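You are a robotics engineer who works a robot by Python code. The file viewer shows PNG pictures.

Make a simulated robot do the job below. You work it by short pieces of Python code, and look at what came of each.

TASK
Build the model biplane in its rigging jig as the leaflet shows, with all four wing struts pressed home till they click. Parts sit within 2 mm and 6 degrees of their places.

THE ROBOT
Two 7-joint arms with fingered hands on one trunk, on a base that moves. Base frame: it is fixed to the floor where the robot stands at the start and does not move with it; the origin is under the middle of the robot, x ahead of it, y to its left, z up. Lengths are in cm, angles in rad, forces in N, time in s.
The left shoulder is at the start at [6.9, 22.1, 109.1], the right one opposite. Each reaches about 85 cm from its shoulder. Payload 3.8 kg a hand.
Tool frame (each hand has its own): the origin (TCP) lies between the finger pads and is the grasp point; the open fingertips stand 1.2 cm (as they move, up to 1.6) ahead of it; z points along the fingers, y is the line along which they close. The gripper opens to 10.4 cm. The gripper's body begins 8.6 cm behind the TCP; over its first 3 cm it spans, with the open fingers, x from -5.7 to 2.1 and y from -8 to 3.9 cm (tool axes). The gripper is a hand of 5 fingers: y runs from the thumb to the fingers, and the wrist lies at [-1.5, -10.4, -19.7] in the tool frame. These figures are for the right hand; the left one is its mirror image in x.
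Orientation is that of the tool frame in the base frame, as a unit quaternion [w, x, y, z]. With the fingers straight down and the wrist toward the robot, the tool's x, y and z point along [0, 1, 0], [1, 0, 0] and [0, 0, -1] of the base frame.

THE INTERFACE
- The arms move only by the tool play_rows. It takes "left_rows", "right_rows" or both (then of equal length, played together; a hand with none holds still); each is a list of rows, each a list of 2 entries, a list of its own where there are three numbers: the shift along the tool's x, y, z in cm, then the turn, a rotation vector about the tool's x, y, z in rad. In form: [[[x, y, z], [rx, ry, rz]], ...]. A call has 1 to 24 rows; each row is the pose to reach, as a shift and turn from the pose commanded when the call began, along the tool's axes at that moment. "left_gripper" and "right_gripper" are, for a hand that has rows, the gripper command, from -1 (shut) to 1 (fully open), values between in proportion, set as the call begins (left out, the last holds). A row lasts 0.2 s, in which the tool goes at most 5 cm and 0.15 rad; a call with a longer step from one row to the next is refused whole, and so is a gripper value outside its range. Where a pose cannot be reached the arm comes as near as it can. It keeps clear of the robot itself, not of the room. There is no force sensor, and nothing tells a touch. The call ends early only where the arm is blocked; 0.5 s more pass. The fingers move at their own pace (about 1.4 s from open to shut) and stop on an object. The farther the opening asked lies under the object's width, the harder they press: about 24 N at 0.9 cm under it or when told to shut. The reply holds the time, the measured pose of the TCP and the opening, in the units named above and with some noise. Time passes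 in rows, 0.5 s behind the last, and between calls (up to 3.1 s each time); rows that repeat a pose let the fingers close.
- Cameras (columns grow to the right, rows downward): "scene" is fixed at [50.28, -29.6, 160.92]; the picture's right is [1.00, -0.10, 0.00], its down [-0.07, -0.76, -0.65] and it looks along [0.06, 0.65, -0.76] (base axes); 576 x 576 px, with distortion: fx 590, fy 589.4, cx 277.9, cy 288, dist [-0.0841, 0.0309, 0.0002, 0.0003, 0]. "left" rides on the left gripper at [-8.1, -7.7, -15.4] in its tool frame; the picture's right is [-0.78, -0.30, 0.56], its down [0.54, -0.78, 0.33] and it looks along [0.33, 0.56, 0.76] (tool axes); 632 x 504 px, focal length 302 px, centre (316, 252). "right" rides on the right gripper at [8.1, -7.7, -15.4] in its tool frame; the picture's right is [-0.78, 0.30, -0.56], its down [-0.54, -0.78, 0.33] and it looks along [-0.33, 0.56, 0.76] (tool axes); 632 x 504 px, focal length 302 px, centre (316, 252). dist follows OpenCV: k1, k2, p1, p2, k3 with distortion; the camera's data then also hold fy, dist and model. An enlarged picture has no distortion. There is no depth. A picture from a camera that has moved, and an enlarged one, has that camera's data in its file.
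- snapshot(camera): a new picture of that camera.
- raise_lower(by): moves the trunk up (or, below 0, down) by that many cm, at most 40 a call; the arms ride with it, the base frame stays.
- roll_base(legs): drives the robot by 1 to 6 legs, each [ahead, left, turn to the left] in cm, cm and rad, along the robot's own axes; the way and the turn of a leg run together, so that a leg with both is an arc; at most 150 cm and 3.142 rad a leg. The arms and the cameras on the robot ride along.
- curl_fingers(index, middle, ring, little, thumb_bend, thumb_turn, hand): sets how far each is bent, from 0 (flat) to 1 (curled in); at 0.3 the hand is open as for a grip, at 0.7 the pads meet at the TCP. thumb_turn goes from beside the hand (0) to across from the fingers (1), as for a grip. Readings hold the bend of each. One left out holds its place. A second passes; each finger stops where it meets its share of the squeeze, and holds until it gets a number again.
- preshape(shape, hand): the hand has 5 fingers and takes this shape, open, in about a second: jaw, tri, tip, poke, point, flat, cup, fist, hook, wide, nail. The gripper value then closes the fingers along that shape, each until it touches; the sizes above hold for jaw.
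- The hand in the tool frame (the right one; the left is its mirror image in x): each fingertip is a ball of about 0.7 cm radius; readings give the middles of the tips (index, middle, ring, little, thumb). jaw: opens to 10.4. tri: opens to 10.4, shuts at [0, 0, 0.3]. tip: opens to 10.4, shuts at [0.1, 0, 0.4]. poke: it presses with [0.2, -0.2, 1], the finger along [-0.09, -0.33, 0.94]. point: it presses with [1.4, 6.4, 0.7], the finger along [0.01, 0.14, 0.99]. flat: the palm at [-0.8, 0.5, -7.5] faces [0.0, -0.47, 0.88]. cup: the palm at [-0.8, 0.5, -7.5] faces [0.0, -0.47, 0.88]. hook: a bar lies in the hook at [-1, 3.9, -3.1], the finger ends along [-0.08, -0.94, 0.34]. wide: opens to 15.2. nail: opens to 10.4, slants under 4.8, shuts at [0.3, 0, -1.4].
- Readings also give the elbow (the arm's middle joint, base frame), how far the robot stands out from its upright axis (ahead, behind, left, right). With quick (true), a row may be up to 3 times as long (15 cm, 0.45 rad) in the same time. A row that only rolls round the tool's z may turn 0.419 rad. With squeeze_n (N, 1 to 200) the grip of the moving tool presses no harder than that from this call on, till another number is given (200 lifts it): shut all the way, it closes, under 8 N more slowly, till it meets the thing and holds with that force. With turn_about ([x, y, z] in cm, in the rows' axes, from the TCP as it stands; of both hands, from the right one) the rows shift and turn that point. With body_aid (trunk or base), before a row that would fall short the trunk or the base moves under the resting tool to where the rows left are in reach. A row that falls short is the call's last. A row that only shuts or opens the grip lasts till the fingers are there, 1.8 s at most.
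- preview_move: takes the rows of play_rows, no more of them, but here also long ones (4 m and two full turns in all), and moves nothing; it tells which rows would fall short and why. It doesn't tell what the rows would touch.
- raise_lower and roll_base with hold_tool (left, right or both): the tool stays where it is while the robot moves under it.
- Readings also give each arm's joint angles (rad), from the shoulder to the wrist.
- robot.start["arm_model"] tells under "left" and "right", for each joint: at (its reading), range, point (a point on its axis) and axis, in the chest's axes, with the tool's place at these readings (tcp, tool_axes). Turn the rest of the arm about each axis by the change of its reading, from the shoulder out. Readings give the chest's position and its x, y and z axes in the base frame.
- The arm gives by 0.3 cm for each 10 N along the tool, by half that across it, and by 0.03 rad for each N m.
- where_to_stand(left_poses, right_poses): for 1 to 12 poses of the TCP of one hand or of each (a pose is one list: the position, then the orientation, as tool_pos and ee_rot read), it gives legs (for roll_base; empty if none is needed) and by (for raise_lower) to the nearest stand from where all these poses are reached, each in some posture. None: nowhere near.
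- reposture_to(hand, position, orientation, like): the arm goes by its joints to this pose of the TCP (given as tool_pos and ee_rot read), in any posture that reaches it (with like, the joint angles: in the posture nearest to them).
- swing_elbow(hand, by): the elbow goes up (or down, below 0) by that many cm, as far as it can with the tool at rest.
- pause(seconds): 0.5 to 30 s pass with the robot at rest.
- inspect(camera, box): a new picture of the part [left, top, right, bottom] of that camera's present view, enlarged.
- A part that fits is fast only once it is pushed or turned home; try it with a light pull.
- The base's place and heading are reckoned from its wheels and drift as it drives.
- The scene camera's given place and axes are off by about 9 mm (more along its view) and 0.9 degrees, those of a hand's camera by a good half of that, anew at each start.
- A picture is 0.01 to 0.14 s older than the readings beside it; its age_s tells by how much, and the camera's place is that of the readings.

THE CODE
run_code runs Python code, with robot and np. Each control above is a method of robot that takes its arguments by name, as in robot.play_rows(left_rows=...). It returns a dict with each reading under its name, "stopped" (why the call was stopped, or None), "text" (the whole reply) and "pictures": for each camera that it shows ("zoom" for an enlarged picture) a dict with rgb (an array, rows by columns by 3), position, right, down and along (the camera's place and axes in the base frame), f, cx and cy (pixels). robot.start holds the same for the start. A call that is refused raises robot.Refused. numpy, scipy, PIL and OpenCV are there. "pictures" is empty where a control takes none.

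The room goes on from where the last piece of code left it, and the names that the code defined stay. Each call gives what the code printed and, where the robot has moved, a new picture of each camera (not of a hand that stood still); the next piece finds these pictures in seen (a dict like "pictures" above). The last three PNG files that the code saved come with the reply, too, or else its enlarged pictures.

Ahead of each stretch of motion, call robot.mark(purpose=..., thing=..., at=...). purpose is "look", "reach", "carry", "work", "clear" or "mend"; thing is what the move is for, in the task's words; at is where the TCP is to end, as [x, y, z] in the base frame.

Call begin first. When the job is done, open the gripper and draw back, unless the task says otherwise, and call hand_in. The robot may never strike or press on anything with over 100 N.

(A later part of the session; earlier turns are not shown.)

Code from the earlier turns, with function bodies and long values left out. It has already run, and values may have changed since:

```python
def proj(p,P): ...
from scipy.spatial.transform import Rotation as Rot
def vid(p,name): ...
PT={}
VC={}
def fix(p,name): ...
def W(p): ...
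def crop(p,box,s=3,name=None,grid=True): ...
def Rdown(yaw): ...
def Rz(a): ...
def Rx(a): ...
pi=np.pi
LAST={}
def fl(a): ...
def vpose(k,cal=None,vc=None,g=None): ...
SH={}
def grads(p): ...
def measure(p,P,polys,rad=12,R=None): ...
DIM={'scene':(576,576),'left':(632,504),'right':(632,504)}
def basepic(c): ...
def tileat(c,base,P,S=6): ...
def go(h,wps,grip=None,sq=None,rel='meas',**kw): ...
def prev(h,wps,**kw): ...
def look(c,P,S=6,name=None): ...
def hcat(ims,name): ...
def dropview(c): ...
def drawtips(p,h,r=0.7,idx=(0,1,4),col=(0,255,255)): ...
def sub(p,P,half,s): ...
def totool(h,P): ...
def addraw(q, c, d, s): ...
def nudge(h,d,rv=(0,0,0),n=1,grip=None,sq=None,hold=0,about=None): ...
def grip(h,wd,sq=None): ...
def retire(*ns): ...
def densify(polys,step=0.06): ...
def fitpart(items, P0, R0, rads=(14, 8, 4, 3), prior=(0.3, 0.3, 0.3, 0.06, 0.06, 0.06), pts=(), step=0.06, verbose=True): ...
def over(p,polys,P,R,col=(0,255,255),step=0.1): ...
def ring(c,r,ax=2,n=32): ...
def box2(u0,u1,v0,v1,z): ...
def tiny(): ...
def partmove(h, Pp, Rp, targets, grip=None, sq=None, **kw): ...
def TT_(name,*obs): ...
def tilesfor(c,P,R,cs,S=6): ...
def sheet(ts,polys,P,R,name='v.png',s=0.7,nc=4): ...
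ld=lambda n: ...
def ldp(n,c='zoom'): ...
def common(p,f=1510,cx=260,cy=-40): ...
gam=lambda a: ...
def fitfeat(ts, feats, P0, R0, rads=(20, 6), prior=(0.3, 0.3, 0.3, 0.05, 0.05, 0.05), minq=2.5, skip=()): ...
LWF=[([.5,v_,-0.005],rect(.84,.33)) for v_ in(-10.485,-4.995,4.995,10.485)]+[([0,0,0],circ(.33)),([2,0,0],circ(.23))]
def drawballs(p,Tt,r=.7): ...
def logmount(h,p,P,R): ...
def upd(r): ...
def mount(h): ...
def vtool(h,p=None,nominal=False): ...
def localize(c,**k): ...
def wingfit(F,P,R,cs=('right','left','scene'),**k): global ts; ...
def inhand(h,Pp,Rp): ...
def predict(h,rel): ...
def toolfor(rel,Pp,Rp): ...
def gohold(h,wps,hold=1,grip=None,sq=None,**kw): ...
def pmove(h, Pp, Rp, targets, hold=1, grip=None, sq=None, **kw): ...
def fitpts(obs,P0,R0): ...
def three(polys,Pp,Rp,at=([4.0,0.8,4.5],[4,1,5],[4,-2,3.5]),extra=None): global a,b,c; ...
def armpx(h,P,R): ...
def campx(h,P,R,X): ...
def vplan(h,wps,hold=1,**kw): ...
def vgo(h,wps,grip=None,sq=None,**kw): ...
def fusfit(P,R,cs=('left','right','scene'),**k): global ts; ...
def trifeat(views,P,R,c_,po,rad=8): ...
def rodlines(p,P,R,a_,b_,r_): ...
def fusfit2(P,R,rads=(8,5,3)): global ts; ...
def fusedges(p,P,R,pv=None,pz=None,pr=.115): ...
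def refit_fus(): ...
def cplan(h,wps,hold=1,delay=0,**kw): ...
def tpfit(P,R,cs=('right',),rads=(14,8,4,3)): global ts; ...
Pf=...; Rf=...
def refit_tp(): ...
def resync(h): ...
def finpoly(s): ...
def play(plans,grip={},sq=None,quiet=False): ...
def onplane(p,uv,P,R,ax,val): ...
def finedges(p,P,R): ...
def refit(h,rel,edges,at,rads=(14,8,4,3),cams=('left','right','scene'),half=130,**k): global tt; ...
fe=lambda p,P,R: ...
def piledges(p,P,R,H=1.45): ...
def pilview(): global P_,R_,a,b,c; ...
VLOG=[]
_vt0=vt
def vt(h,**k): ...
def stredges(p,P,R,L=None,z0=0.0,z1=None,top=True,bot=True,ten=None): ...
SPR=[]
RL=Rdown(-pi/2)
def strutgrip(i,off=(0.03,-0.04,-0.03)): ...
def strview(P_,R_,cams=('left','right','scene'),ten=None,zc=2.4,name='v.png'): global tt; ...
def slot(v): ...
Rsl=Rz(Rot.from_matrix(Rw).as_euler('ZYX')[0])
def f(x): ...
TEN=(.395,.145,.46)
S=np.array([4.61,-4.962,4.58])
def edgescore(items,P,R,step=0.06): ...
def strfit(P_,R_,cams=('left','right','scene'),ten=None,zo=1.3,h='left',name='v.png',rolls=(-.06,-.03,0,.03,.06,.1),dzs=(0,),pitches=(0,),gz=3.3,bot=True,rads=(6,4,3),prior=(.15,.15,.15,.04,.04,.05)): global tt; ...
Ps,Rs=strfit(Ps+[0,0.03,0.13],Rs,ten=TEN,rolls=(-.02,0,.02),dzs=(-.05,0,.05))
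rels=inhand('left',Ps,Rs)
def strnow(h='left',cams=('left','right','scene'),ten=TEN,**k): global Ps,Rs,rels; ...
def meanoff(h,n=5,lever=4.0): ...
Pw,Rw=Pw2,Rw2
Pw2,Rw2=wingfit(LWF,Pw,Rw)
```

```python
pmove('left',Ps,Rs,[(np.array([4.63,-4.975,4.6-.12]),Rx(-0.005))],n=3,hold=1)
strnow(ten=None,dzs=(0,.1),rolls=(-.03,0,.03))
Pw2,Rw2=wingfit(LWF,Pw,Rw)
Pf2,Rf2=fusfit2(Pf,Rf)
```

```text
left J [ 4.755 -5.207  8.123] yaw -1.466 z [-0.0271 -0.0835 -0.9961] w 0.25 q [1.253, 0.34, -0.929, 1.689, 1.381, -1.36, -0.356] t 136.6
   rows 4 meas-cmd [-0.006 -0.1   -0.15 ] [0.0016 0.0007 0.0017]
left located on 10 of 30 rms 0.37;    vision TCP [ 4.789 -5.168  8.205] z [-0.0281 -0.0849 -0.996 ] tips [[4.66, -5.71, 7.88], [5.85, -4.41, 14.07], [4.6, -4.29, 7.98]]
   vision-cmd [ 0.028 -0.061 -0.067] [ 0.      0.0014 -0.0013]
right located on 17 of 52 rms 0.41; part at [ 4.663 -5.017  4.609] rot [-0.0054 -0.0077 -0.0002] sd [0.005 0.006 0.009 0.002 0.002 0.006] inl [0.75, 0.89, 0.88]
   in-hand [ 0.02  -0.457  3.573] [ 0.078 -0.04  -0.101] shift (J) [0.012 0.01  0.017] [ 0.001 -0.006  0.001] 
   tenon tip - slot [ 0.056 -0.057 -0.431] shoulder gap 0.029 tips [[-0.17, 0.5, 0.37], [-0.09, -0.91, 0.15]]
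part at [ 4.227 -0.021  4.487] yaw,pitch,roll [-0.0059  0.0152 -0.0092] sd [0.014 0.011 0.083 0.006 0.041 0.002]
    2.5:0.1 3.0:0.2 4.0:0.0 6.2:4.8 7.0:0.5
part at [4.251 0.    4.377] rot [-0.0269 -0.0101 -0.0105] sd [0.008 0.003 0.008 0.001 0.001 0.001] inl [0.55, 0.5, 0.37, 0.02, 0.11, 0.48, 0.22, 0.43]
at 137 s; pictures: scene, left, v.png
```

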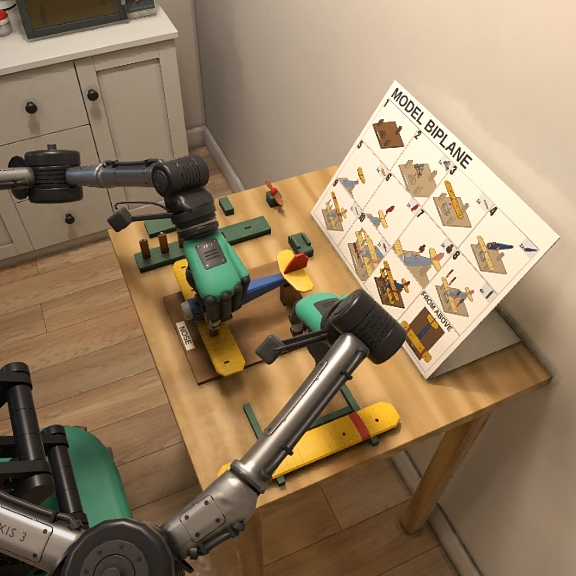

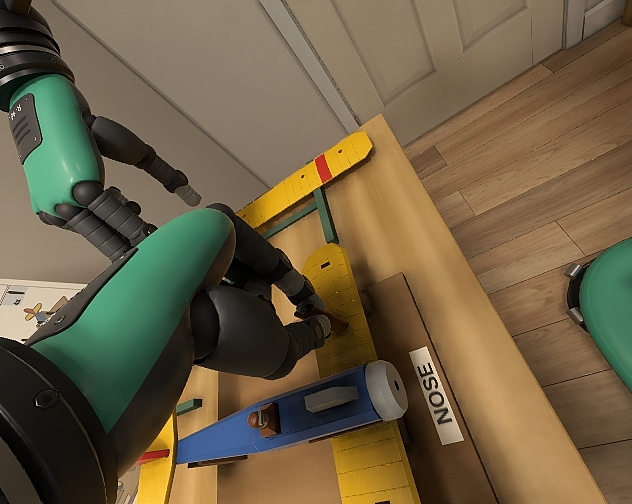

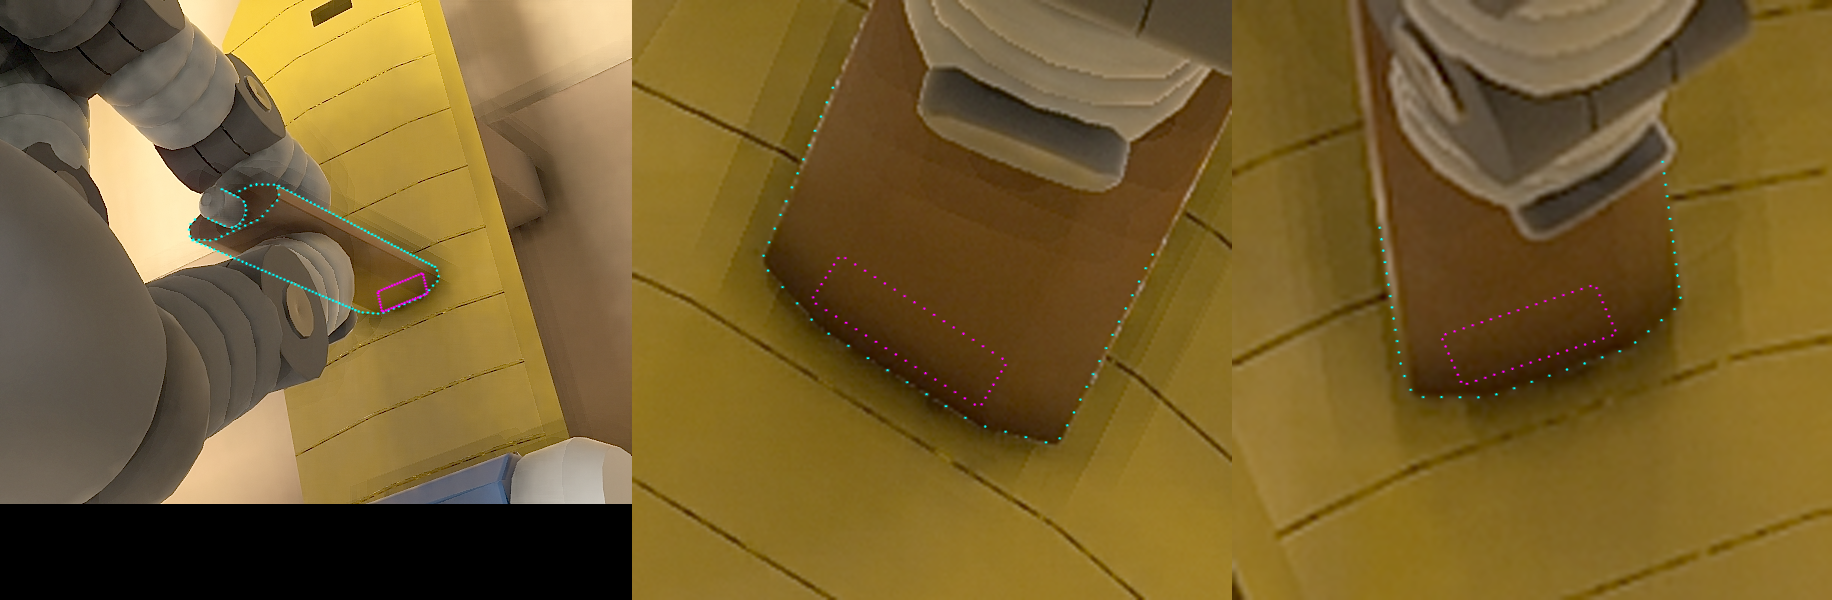

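```python
RH=Rz(0.09)@Rx(-0.11)@RL;PC=np.array([-0.12,-0.19,0.28])
def strutgrip(i,off=(0.06,-0.08,0.0)): return SPR[i][0]+[0,0,3.3]-RH@PC-np.array(off)
robot.mark(purpose='clear',thing='wing strut (inner right)',at=fl(W([4.8,-5.1,12])))
grip('left',2.6)
G=strutgrip(2);print(G)
wp=[([4.8,-5.0,12.6],RH),([5.8,6,12.6],RH),(G+[0,0,5.0],RH),(G,RH)]
robot.mark(purpose='reach',thing='wing strut (second)',at=fl(W(G)))
gohold('left',wp,hold=1,blend=1.2,v=3.4)
P,R=vt('left');localize('right')
strview(*SPR[2])
Pw2,Rw2=wingfit(LWF,Pw,Rw)
Pf2,Rf2=fusfit2(Pf,Rf)
```

```text
left J [ 4.843 -5.067  8.133] yaw -1.464 z [-0.0308 -0.0811 -0.9962] w 2.64 q [1.251, 0.34, -0.929, 1.689, 1.381, -1.358, -0.356] t 138.3
   tips [[0.0, 2.0, 0.45], [0.95, -0.43, -4.83], [-0.06, -2.14, 0.29]]
[ 7.0106 18.9488  4.1798]
left J [ 7.157 18.997  3.843] yaw -1.4768 z [ 0.0016 -0.1107 -0.9938] w 2.64 q [0.963, 0.852, -0.607, 1.726, 1.695, -1.433, -0.885] t 141.1
   rows 13 meas-cmd [ 0.146  0.048 -0.337] [-0.0014  0.0087  0.0031]
left located on 16 of 52 rms 0.42;    vision TCP [ 7.105 18.945  4.055] z [ 0.0017 -0.1094 -0.994 ] tips [[7.29, 16.92, 3.83], [8.03, 20.0, 8.72], [6.85, 21.03, 3.53]]
   vision-cmd [ 0.094 -0.003 -0.125] [-0.      0.0085  0.0023]
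right located on 21 of 51 rms 0.43; part at [ 4.169 -0.022  4.58 ] yaw,pitch,roll [0.0004 0.0055 0.0007] sd [0.006 0.009 0.026 0.001 0.05  0.001]
    0.3:0.2 1.3:0.2 1.4:7.5 2.1:3.4 3.0:0.3 4.0:0.4 5.2:0.2 5.3:0.6 6.2:0.2 7.2:0.3 7.3:0.5 8.0:0.7
part at [ 4.103 -0.066  4.561] rot [-0.0018 -0.0002 -0.0042] sd [0.004 0.014 0.002 0.003 0.001 0.001] inl [0.64, 0.63, 0.68, 0.16, 0.58, 0.48, 0.87, 0.47]
at 141 s; pictures: scene, left, v.png
```

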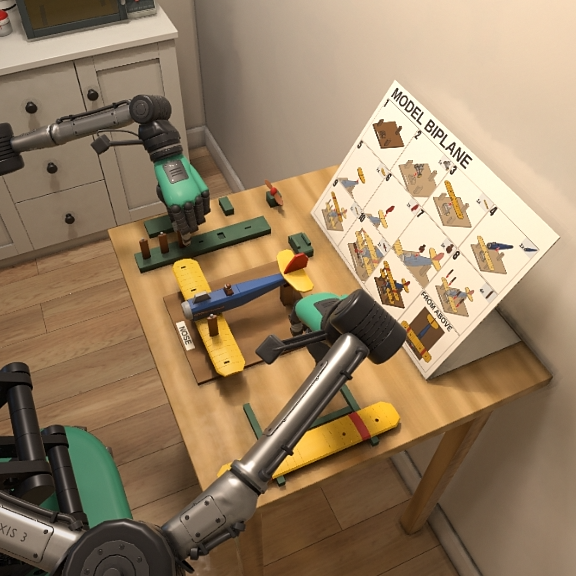

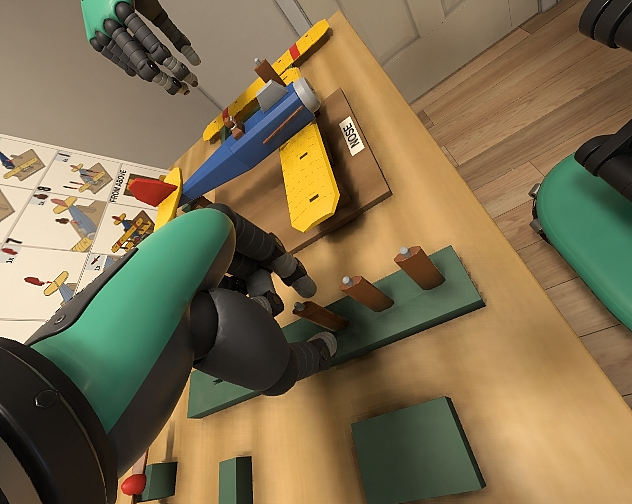

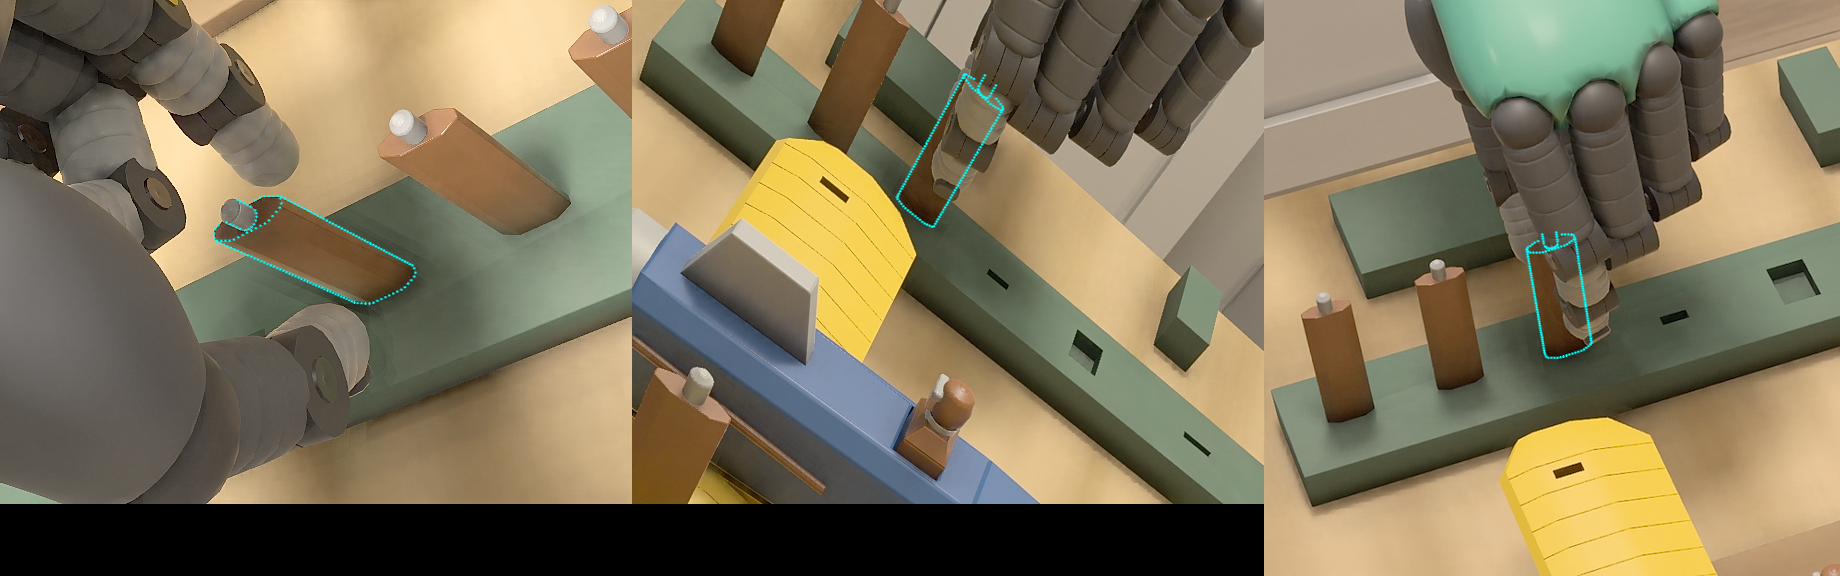

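```python
Pw,Rw=Pw2,Rw2;Pf,Rf=Pf2,Rf2;Rsl=Rz(0.0)
grip('left',0,15)
S=slot(4.995)
P,R=vt('left');rels=inhand('left',*SPR[2])
strnow(ten=None,rolls=(-.03,0,.03),dzs=(0,.08),zo=1.8)
```

```text
left J [ 7.093 18.965  3.993] yaw -1.4768 z [ 0.002  -0.1068 -0.9943] w 0.02 q [0.965, 0.853, -0.607, 1.728, 1.695, -1.433, -0.883] t 142.6
   tips [[-0.21, 0.21, 0.35], [0.87, -0.39, -4.98], [-0.01, -1.22, 0.35]]
left located on 16 of 52 rms 0.51;    vision TCP [ 7.103 18.969  3.999] z [ 0.0023 -0.1085 -0.9941] tips [[6.91, 18.7, 3.68], [7.92, 19.98, 8.9], [6.98, 20.14, 3.52]]
   vision-cmd [ 0.092  0.02  -0.181] [0.0008 0.0079 0.0029]
left located on 17 of 52 rms 0.53;    vision TCP [ 7.097 18.967  4.   ] z [ 0.0025 -0.1085 -0.9941] tips [[6.91, 18.7, 3.68], [7.91, 19.97, 8.9], [6.97, 20.14, 3.52]]
   vision-cmd [ 0.087  0.018 -0.18 ] [0.0008 0.0078 0.0031]
right located on 19 of 51 rms 0.38; part at [ 6.934 19.036  0.649] rot [ 0.0142 -0.0093 -0.0258] sd [0.007 0.007 0.011 0.003 0.005 0.013] inl [0.32, 0.87, 0.88]
   in-hand [-0.131 -0.446  3.323] [ 0.123 -0.011 -0.12 ] shift (J) [0.001 0.022 0.068] [ 0.009 -0.007 -0.042] 
   tenon tip - slot [ 2.271 14.069 -4.392] shoulder gap -3.932 tips [[-0.21, 0.21, 0.35], [-0.01, -1.22, 0.35]]
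at 143 s; pictures: scene, left, v.png
```

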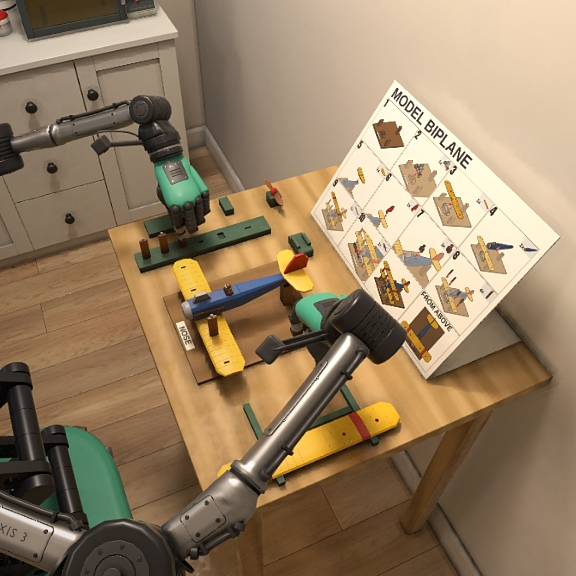

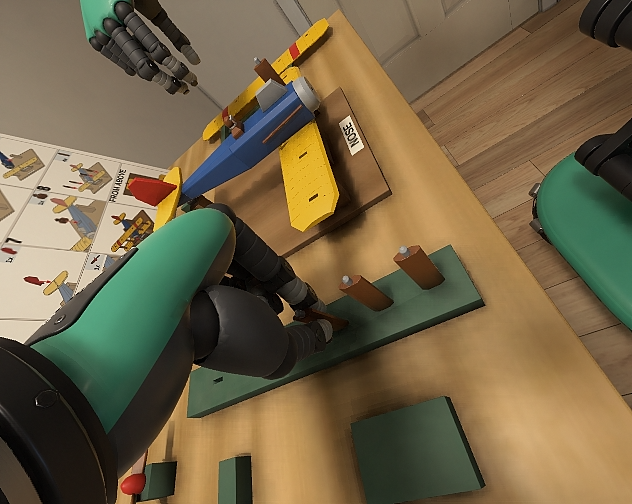

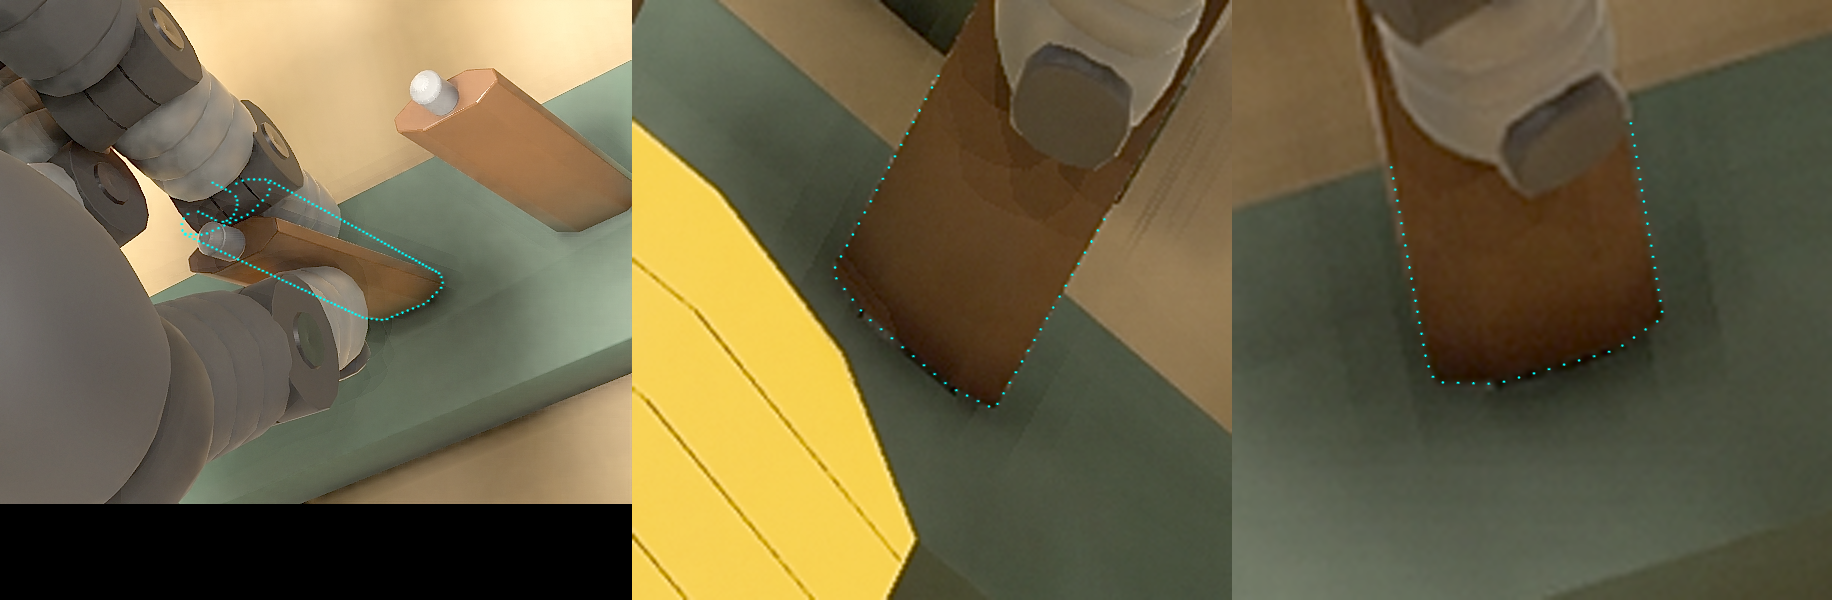

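```python
Ps,Rs=strfit(SPR[2][0]+[0,0,.07],Rx(-.13),ten=None,rolls=(-.03,0,.03),gz=0,zo=1.8);rels=inhand('left',Ps,Rs);print(rels[0].round(3),Rot.from_matrix(RL@rels[1]).as_rotvec().round(3))
```

```text
part at [ 6.936 19.021  0.641] rot [-0.1107 -0.012  -0.0188] sd [0.006 0.006 0.011 0.002 0.003 0.006] inl [0.72, 0.86, 0.81]
[-0.13  -0.433  3.332] [-0.002 -0.008 -0.113]
at 143 s; pictures: v.png
```

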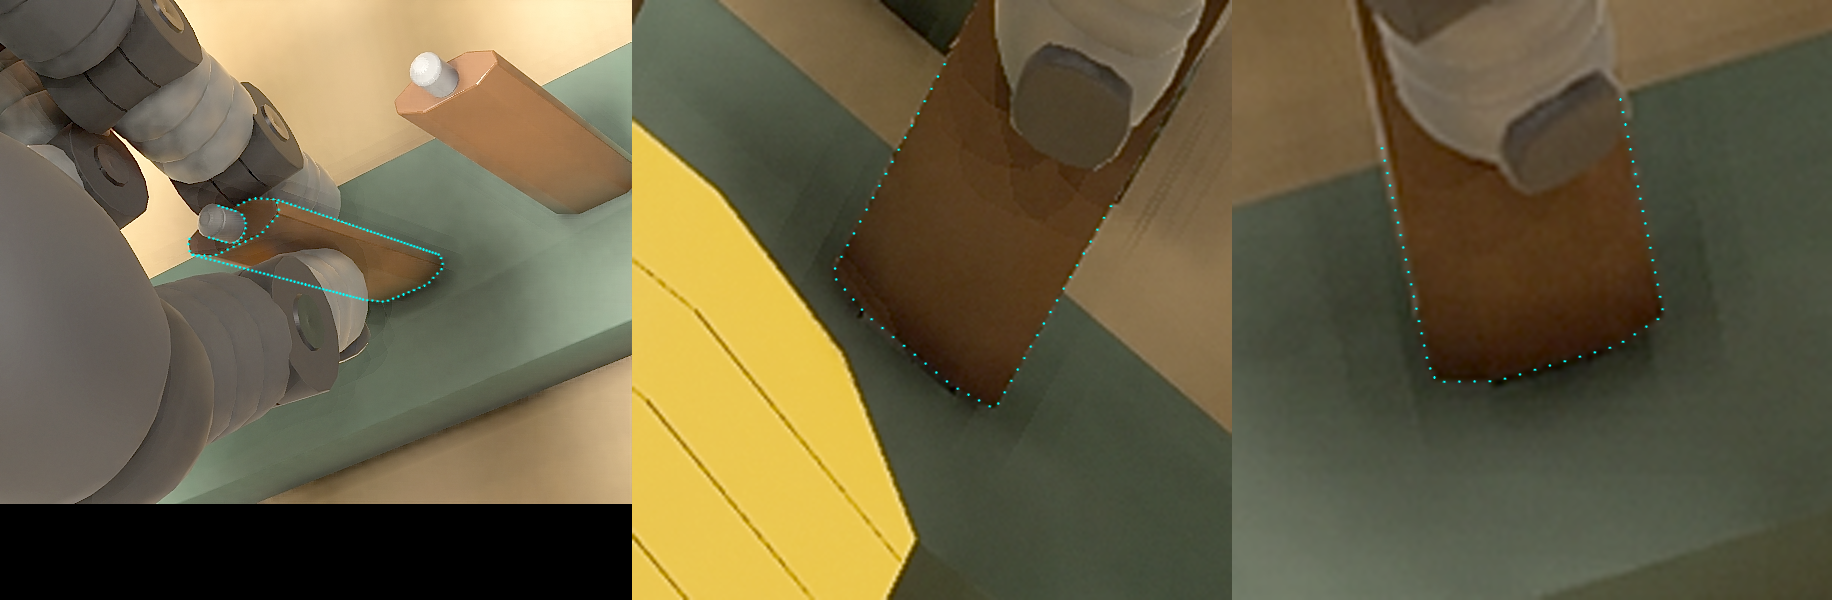

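```python
print(S)
tg=[(Ps+[0,0,1.0],Rx(-.04)),([6.9,18.9,4.0],Rx(-.02)),([6.2,15.5,7.2],Rsl),(S+[0,0.3,2.6],Rsl),(S+[0,0,0.95],Rsl)]
robot.mark(purpose='carry',thing='wing strut (inner left)',at=fl(W(toolfor(rels,S,Rsl)[0])))
pmove('left',Ps,Rs,tg,v=2.8,blend=1.0,hold=1)
strnow(rolls=(-.06,-.03,0,.03,.06,.1,.14),cams=('left','scene'))
```

```text
[4.6668 4.9735 4.5809]
left J [4.705 4.359 8.803] yaw -1.4616 z [-0.0058  0.0026 -1.    ] w 0.02 q [1.218, 0.548, -0.827, 1.822, 1.45, -1.48, -0.419] t 145.0
   rows 10 meas-cmd [ 0.001 -0.186 -0.233] [ 0.0015  0.005  -0.0005]
left located on 16 of 43 rms 0.23;    vision TCP [4.757 4.297 8.874] z [-0.0025  0.0015 -1.    ] tips [[4.64, 3.89, 8.47], [5.71, 4.67, 14.78], [4.7, 5.22, 8.58]]
   vision-cmd [ 0.053 -0.248 -0.162] [0.0004 0.0018 0.0004]
part at [4.586 4.821 5.575] rot [ 0.0495 -0.0207 -0.0096] sd [0.009 0.007 0.017 0.003 0.005 0.01 ] inl [0.47, 0.62]
   in-hand [-0.105 -0.534  3.3  ] [ 0.047 -0.026 -0.12 ] shift (J) [0.014 0.103 0.033] [ 0.05  -0.015 -0.007] 
   tenon tip - slot [-0.072 -0.13   0.535] shoulder gap 0.994 tips [[-0.16, 0.39, 0.4], [0.05, -0.92, 0.3]]
at 145 s; pictures: scene, left, v.png
```

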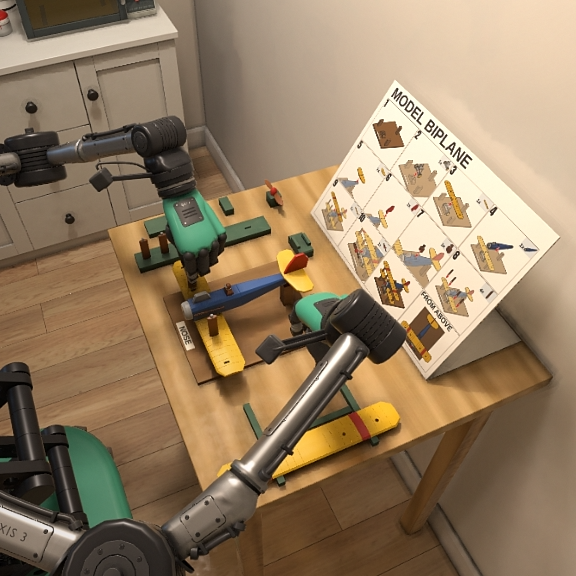

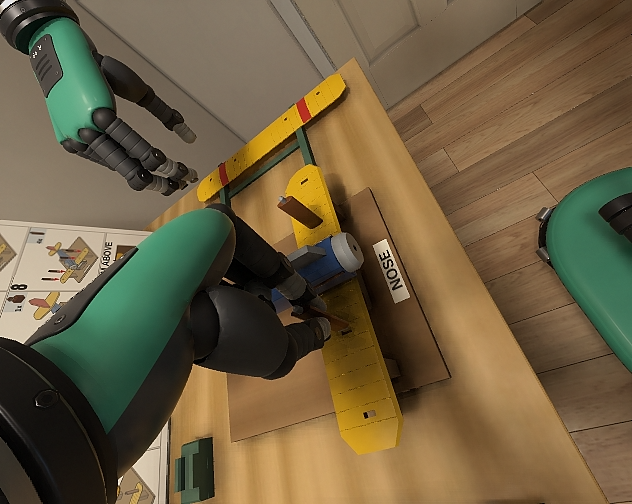

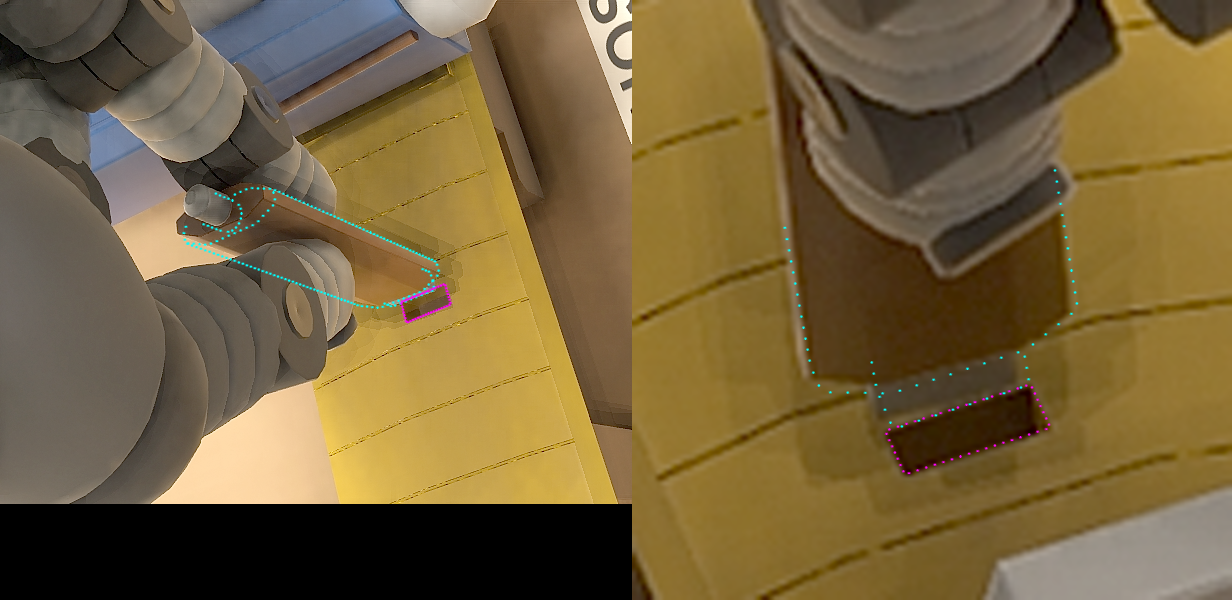

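```python
def strnow(h='left',cams=('left','right','scene'),ten=TEN,**k):
    global Ps,Rs,rels
    Pt,Rt=vt(h)
    if len(cams)>2: localize('right' if h=='left' else 'left')
    P_,R_=predict(h,rels);Pq=P_.copy();m=Pt+Rt@np.array(LAST[h+'_fingertips'])[[0,4]].mean(0);d=(m-P_)@R_;P_=P_+R_@[0,d[1]-0.04*(1 if h=='left' else -1),0]
    Ps,Rs=strfit(P_,R_,cams=cams,ten=ten,h=h,gz=d[2],**k);rels=inhand(h,Ps,Rs)
    print('   in-hand',rels[0].round(3),Rot.from_matrix((RL if h=='left' else Rdown(pi/2))@rels[1]).as_rotvec().round(3),'shift (J)',(Ps-Pq).round(3),Rot.from_matrix(Rs@R_.T).as_rotvec().round(3),'pinch in strut',((m-Ps)@Rs).round(2),'\n   tenon tip - slot',(Ps+Rs@[0,0,-.46]-S).round(3),'shoulder gap',round(Ps[2]-S[2],3),'tips',np.array(LAST[h+'_fingertips'])[[0,4]].tolist())
strnow(rolls=(-.02,0,.03,.06),dzs=(0,.06),pitches=(0,.015),cams=('left','scene'))
```

```text
left located on 16 of 43 rms 0.23;    vision TCP [4.757 4.297 8.873] z [-0.0025  0.0015 -1.    ] tips [[4.64, 3.89, 8.47], [5.71, 4.67, 14.78], [4.71, 5.22, 8.57]]
   vision-cmd [ 0.054 -0.248 -0.162] [0.0004 0.0018 0.0004]
part at [4.563 4.801 5.565] rot [ 0.0859  0.0133 -0.0897] sd [0.009 0.007 0.019 0.003 0.005 0.008] inl [0.49, 0.68]
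   in-hand [-0.13  -0.516  3.309] [ 0.085  0.006 -0.2  ] shift (J) [-0.023 -0.02  -0.01 ] [ 0.037  0.036 -0.079] pinch in strut [0.08 0.02 2.97] 
   tenon tip - slot [-0.108 -0.133  0.526] shoulder gap 0.984 tips [[-0.16, 0.39, 0.4], [0.05, -0.92, 0.3]]
at 145 s; pictures: v.png
```

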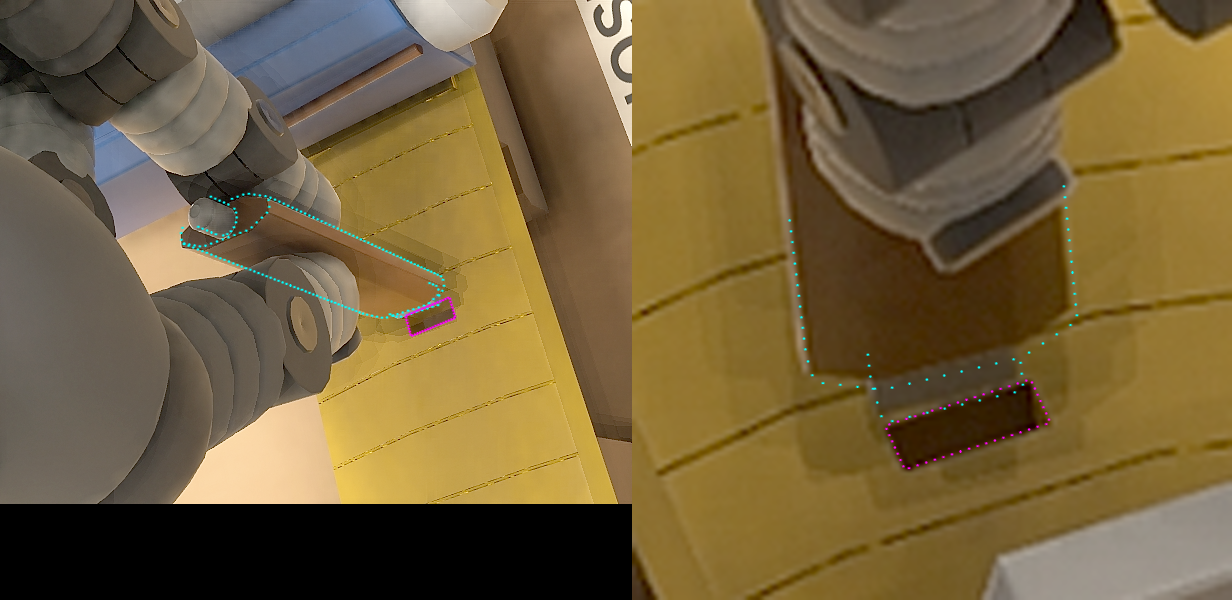

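```python
Ps,Rs=strfit(Ps+[0,0,.1],Rx(.075),cams=('left','scene'),ten=TEN,rolls=(-.02,0,.02),dzs=(0,.05,.1),pitches=(-.01,.01),gz=3.0)
rels=inhand('left',Ps,Rs);print(rels[0],(Ps+Rs@[0,0,-.46]-S).round(3))
tl=look('left',Ps+[0,0,2],S=6);a=crop({**tl,'rgb':gam(tl['rgb'])},[60,100,600,420],3);hcat([over(a,stredges(a,Ps,Rs,ten=TEN),Ps,Rs)],'v2.png')
```

```text
part at [4.543 4.824 5.626] rot [ 0.0765  0.01   -0.0635] sd [0.008 0.006 0.015 0.002 0.003 0.006] inl [0.74, 0.56]
[-0.1471 -0.5417  3.2486] [-0.127 -0.114  0.586]
at 145 s; pictures: v.png, v2.png
```

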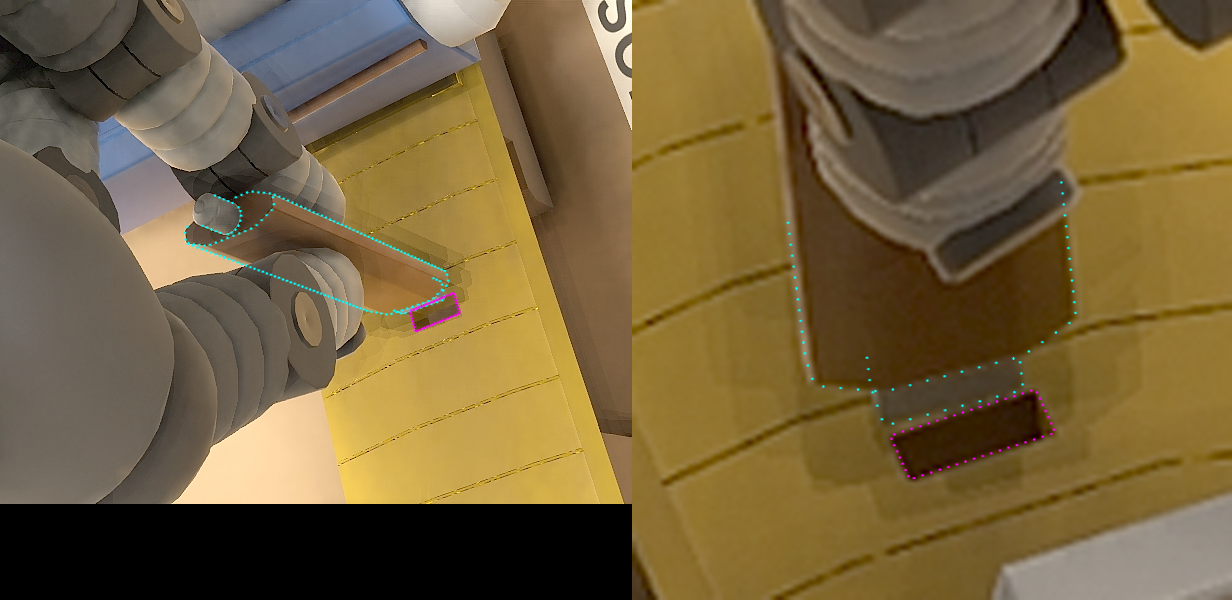

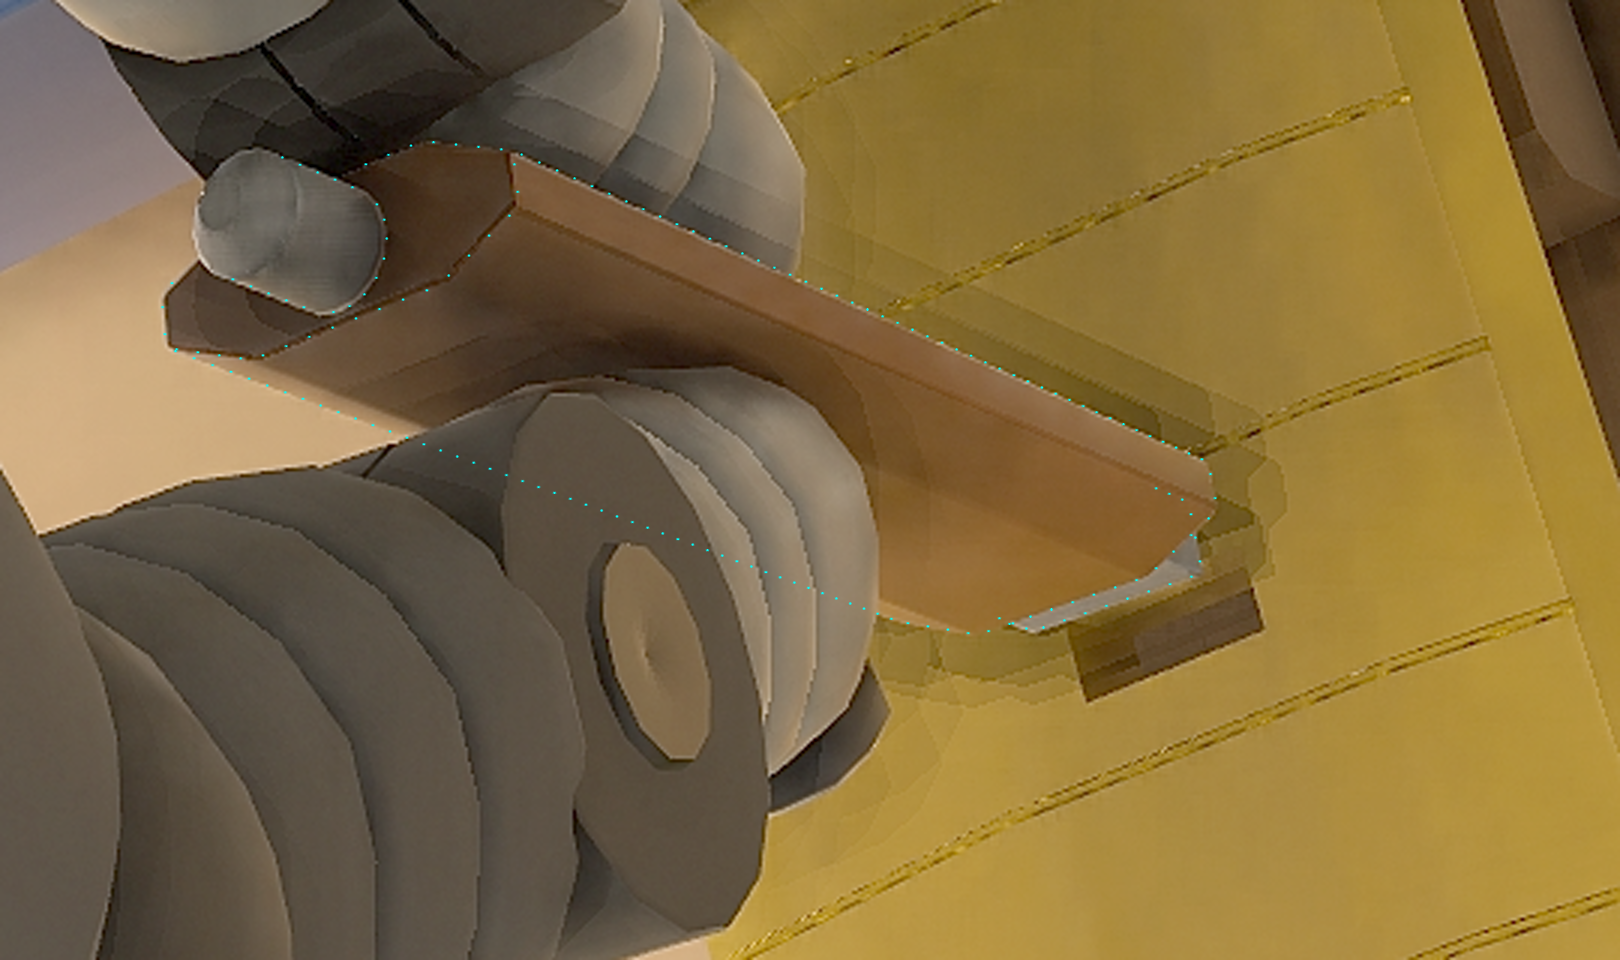

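```python
EM={'left':(np.array([0.055,-0.11,-0.11]),np.array([0.003,0.004,0.0]))}
def meanoff(h,lever=3.8,k=0.8):
    E=[e for e in VLOG if e[0]==h][-1];return k*(EM[h][0]-E[3]+np.cross(EM[h][1]-E[4],[0,0,-lever]))
mo=meanoff('left');print(mo)
pmove('left',Ps,Rs,[(S+[0,0,.74]-mo,Rsl)],n=3,hold=1)
strnow(rolls=(-.02,0,.03,.06),dzs=(0,.05),cams=('left','scene'))
```

```text
[-0.0053  0.118   0.0416]
left J [4.95  4.847 8.673] yaw -1.3974 z [ 0.0092 -0.0668 -0.9977] w 0.02 q [1.154, 0.599, -0.784, 1.873, 1.445, -1.403, -0.394] t 146.0
   rows 4 meas-cmd [ 0.124  0.008 -0.049] [0.0082 0.0023 0.0001]
left located on 7 of 43 rms 0.81;    vision TCP [4.901 4.56  8.403] z [ 0.0053 -0.0714 -0.9974] tips [[4.81, 4.12, 8.03], [5.78, 5.43, 14.27], [4.79, 5.45, 8.04]]
   vision-cmd [ 0.075 -0.279 -0.319] [0.0036 0.0064 0.0015]
part at [4.672 4.836 5.162] rot [ 0.0005 -0.0002  0.0217] sd [0.009 0.006 0.016 0.002 0.003 0.006] inl [0.73, 0.31]
   in-hand [-0.154 -0.542  3.212] [ 0.072 -0.002 -0.153] shift (J) [-0.007  0.002  0.036] [-0.003 -0.005  0.021] pinch in strut [ 0.13 -0.05  2.87] 
   tenon tip - slot [ 0.005 -0.137  0.121] shoulder gap 0.581 tips [[-0.16, 0.39, 0.4], [0.05, -0.92, 0.3]]
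at 146 s; pictures: scene, left, v.png
```

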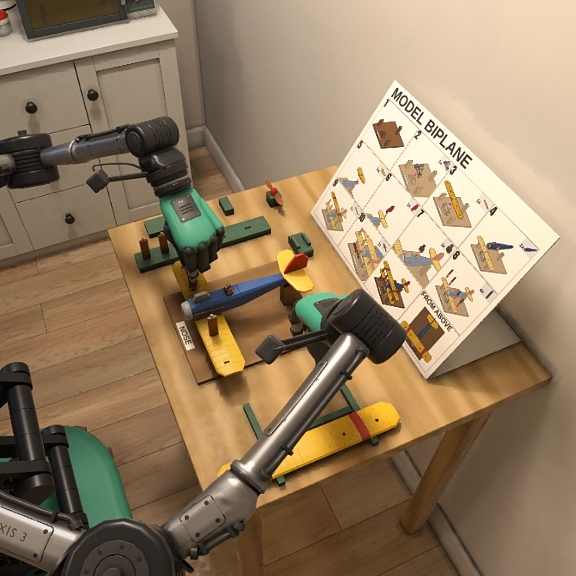

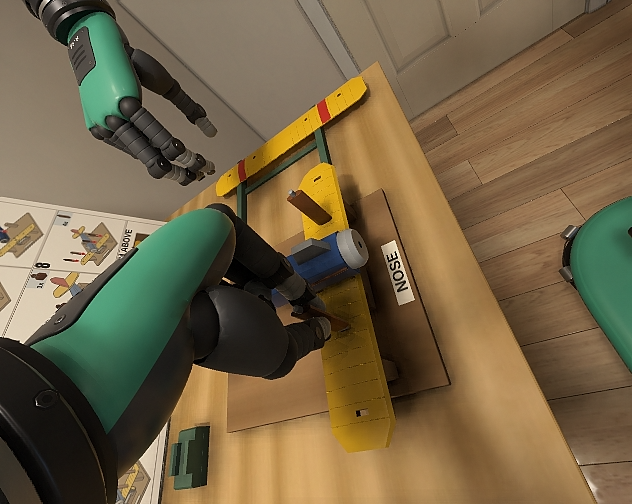

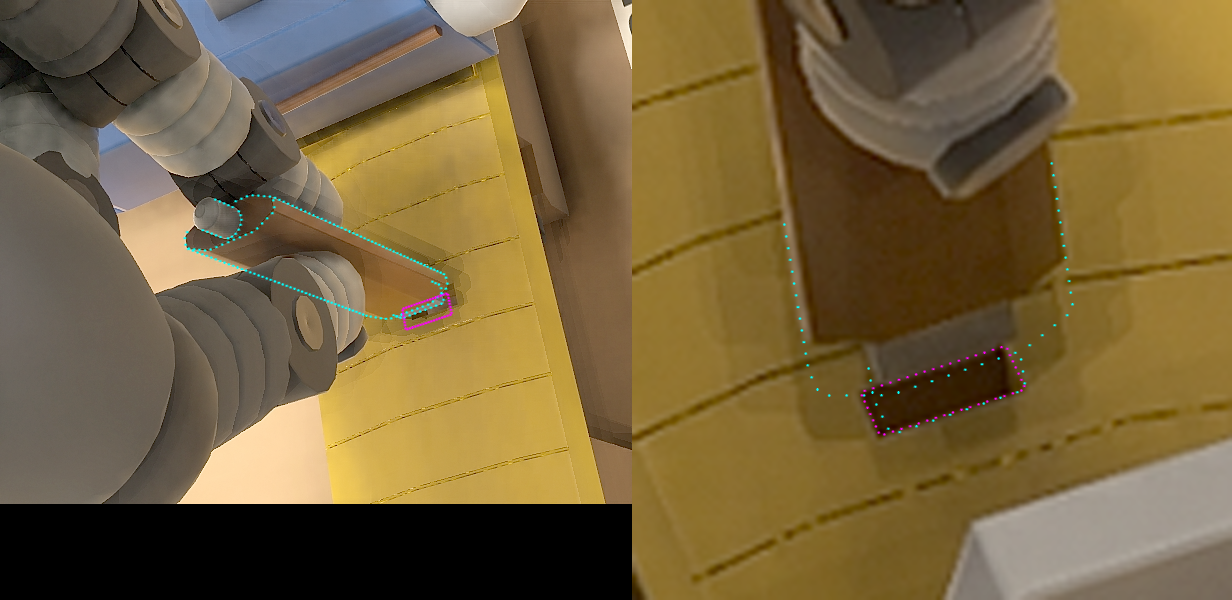

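```python
VLOG.pop()
for _ in range(2): _vt0('left')
```

```text
left located on 17 of 43 rms 0.57;    vision TCP [4.903 4.741 8.622] z [ 0.0073 -0.0667 -0.9977] tips [[4.81, 4.3, 8.25], [5.77, 5.57, 14.5], [4.8, 5.63, 8.26]]
left located on 9 of 43 rms 0.94;    vision TCP [4.807 4.745 8.734] z [ 0.0168 -0.0639 -0.9978] tips [[4.72, 4.31, 8.36], [5.62, 5.56, 14.62], [4.71, 5.64, 8.37]]
at 146 s; pictures: 3122_zoom.png, 3123_zoom.png, 3124_zoom.png
```

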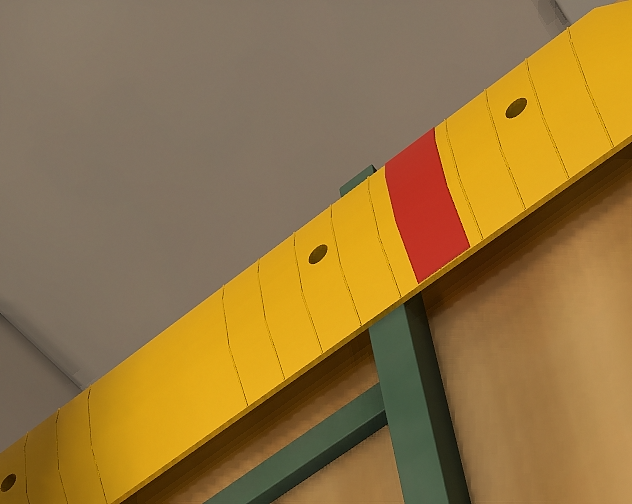

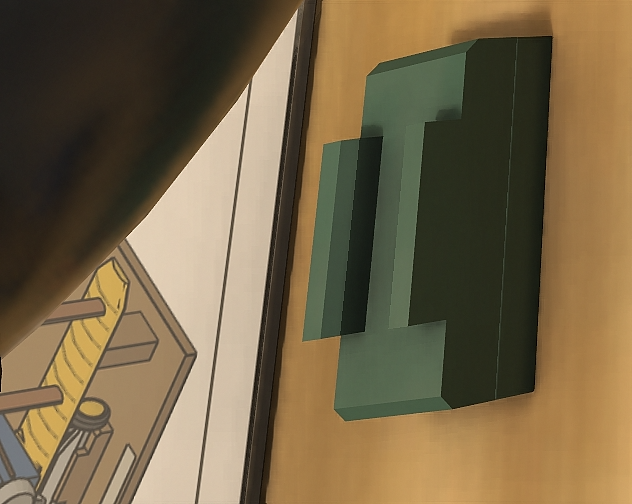

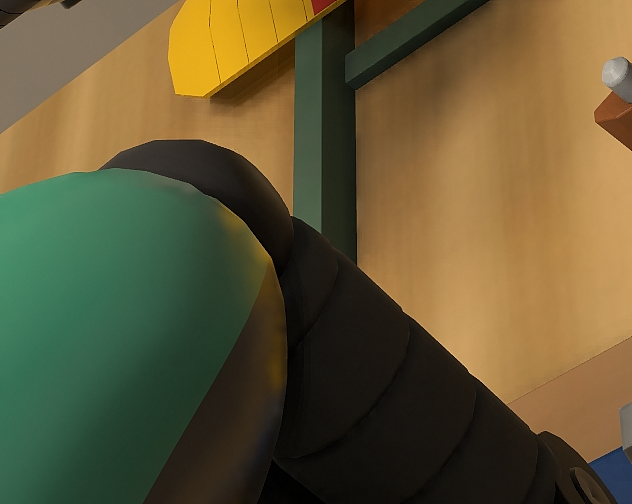

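```python
def localize(c,**kw):
    base=basepic(c);k=vid(base,c);b=fix(base,c);w,h=DIM[c];tiles=[];cand=[]
    for n in SH:
        P=PT[n];uv=proj(b,P)[0]
        if (P-b['position'])@b['along']<5 or not(8<uv[0]<w-8 and 8<uv[1]<h-8): continue
        t=None
        for t_ in tiles:
            x,y=proj(fix(t_,c),P)[0];H_,W_=t_['rgb'].shape[:2]
            if 60<x<W_-60 and 60<y<H_-60: t=t_;break
        if t is None: t=tileat(c,base,P);grads(t);tiles.append(t)
        cand.append((n,t))
    def mk(ms):
        Pw_=np.array([PT[n] for n,t,m in ms]);xy=np.array([[(m[0]-t['cx'])/t['f'],(m[1]-t['cy'])/t['f']] for n,t,m in ms]);sg=np.array([2.5 if n[0]=='J' else 1 for n,t,m in ms])
        def err(x):
            p,R=vpose(k,vc=x);q=(Pw_-p)@R;return (q[:,:2]/q[:,2:]-xy)*1814/sg[:,None]
        return err
    def solve(ms,x0,cc):
        err=mk(ms)
        def f(x):
            e=err(x);e=e/np.sqrt(1+(e**2).sum(1,keepdims=True)/cc**2);return np.concatenate([e.ravel(),x/np.array([.1]*3+[.004]*3)])
        s=least_squares(f,x0,x_scale=[1,1,1,.03,.03,.03]);return s.x,np.linalg.norm(err(s.x),axis=1)
    def meas(r_,qm):
        ms=[]
        for n,t in cand:
            m,q=measure(fix(t,c),PT[n],SH[n],r_)
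            if q>qm: ms.append((n,t,m))
        return ms
    x=VC.get(k,np.zeros(6));ms=meas(22,2.8);rg=np.random.default_rng(0);best=(-1,x);E=mk(ms)
    for it in range(60):
        sel=[ms[i] for i in rg.choice(len(ms),4,replace=False)] if it else ms
        x1,_=solve(sel,x,30 if it else 5);sc_=np.exp(-(E(x1)**2).sum(1)/8).sum()
        if sc_>best[0]: best=(sc_,x1)
    x,e=solve(ms,best[1],2);VC[k]=x
    ms=meas(6,2.2)
    for cc in (2,1.5): x,e=solve(ms,x,cc)
    good=[m_ for m_,e_ in zip(ms,e) if e_<2.0]
    if len(good)>=3: x,e=solve(good,x,2)
    VC[k]=x;print(c,'located on',len(good),'of',len(cand),'rms',np.sqrt((e**2).mean()).round(2),end='; ')
import time;t0=time.time()
_vt0('left');print(time.time()-t0)
strnow(rolls=(-.02,0,.03),dzs=(-.04,0,.05),cams=('left','scene'))
```

```text
left located on 10 of 43 rms 1.04;    vision TCP [4.815 4.743 8.726] z [ 0.016  -0.0641 -0.9978] tips [[4.73, 4.31, 8.35], [5.63, 5.56, 14.61], [4.71, 5.64, 8.37]]
16.961294889450073
left located on 12 of 43 rms 1.07;    vision TCP [4.806 4.743 8.743] z [ 0.0168 -0.0635 -0.9978] tips [[4.72, 4.31, 8.37], [5.62, 5.56, 14.63], [4.7, 5.64, 8.38]]
   vision-cmd [-0.02  -0.096  0.022] [ 0.0116 -0.0055 -0.0025]
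part at [4.692 4.996 5.368] rot [ 0.0115 -0.009   0.026 ] sd [0.01  0.006 0.015 0.002 0.003 0.006] inl [0.76, 0.5]
   in-hand [-0.089 -0.49   3.349] [ 0.076  0.001 -0.145] shift (J) [ 0.076 -0.049 -0.133] [0.003 0.003 0.008] pinch in strut [0.05 0.01 3.01] 
   tenon tip - slot [0.03  0.028 0.328] shoulder gap 0.787 tips [[-0.16, 0.39, 0.4], [0.05, -0.92, 0.3]]
at 146 s; pictures: v.png
```

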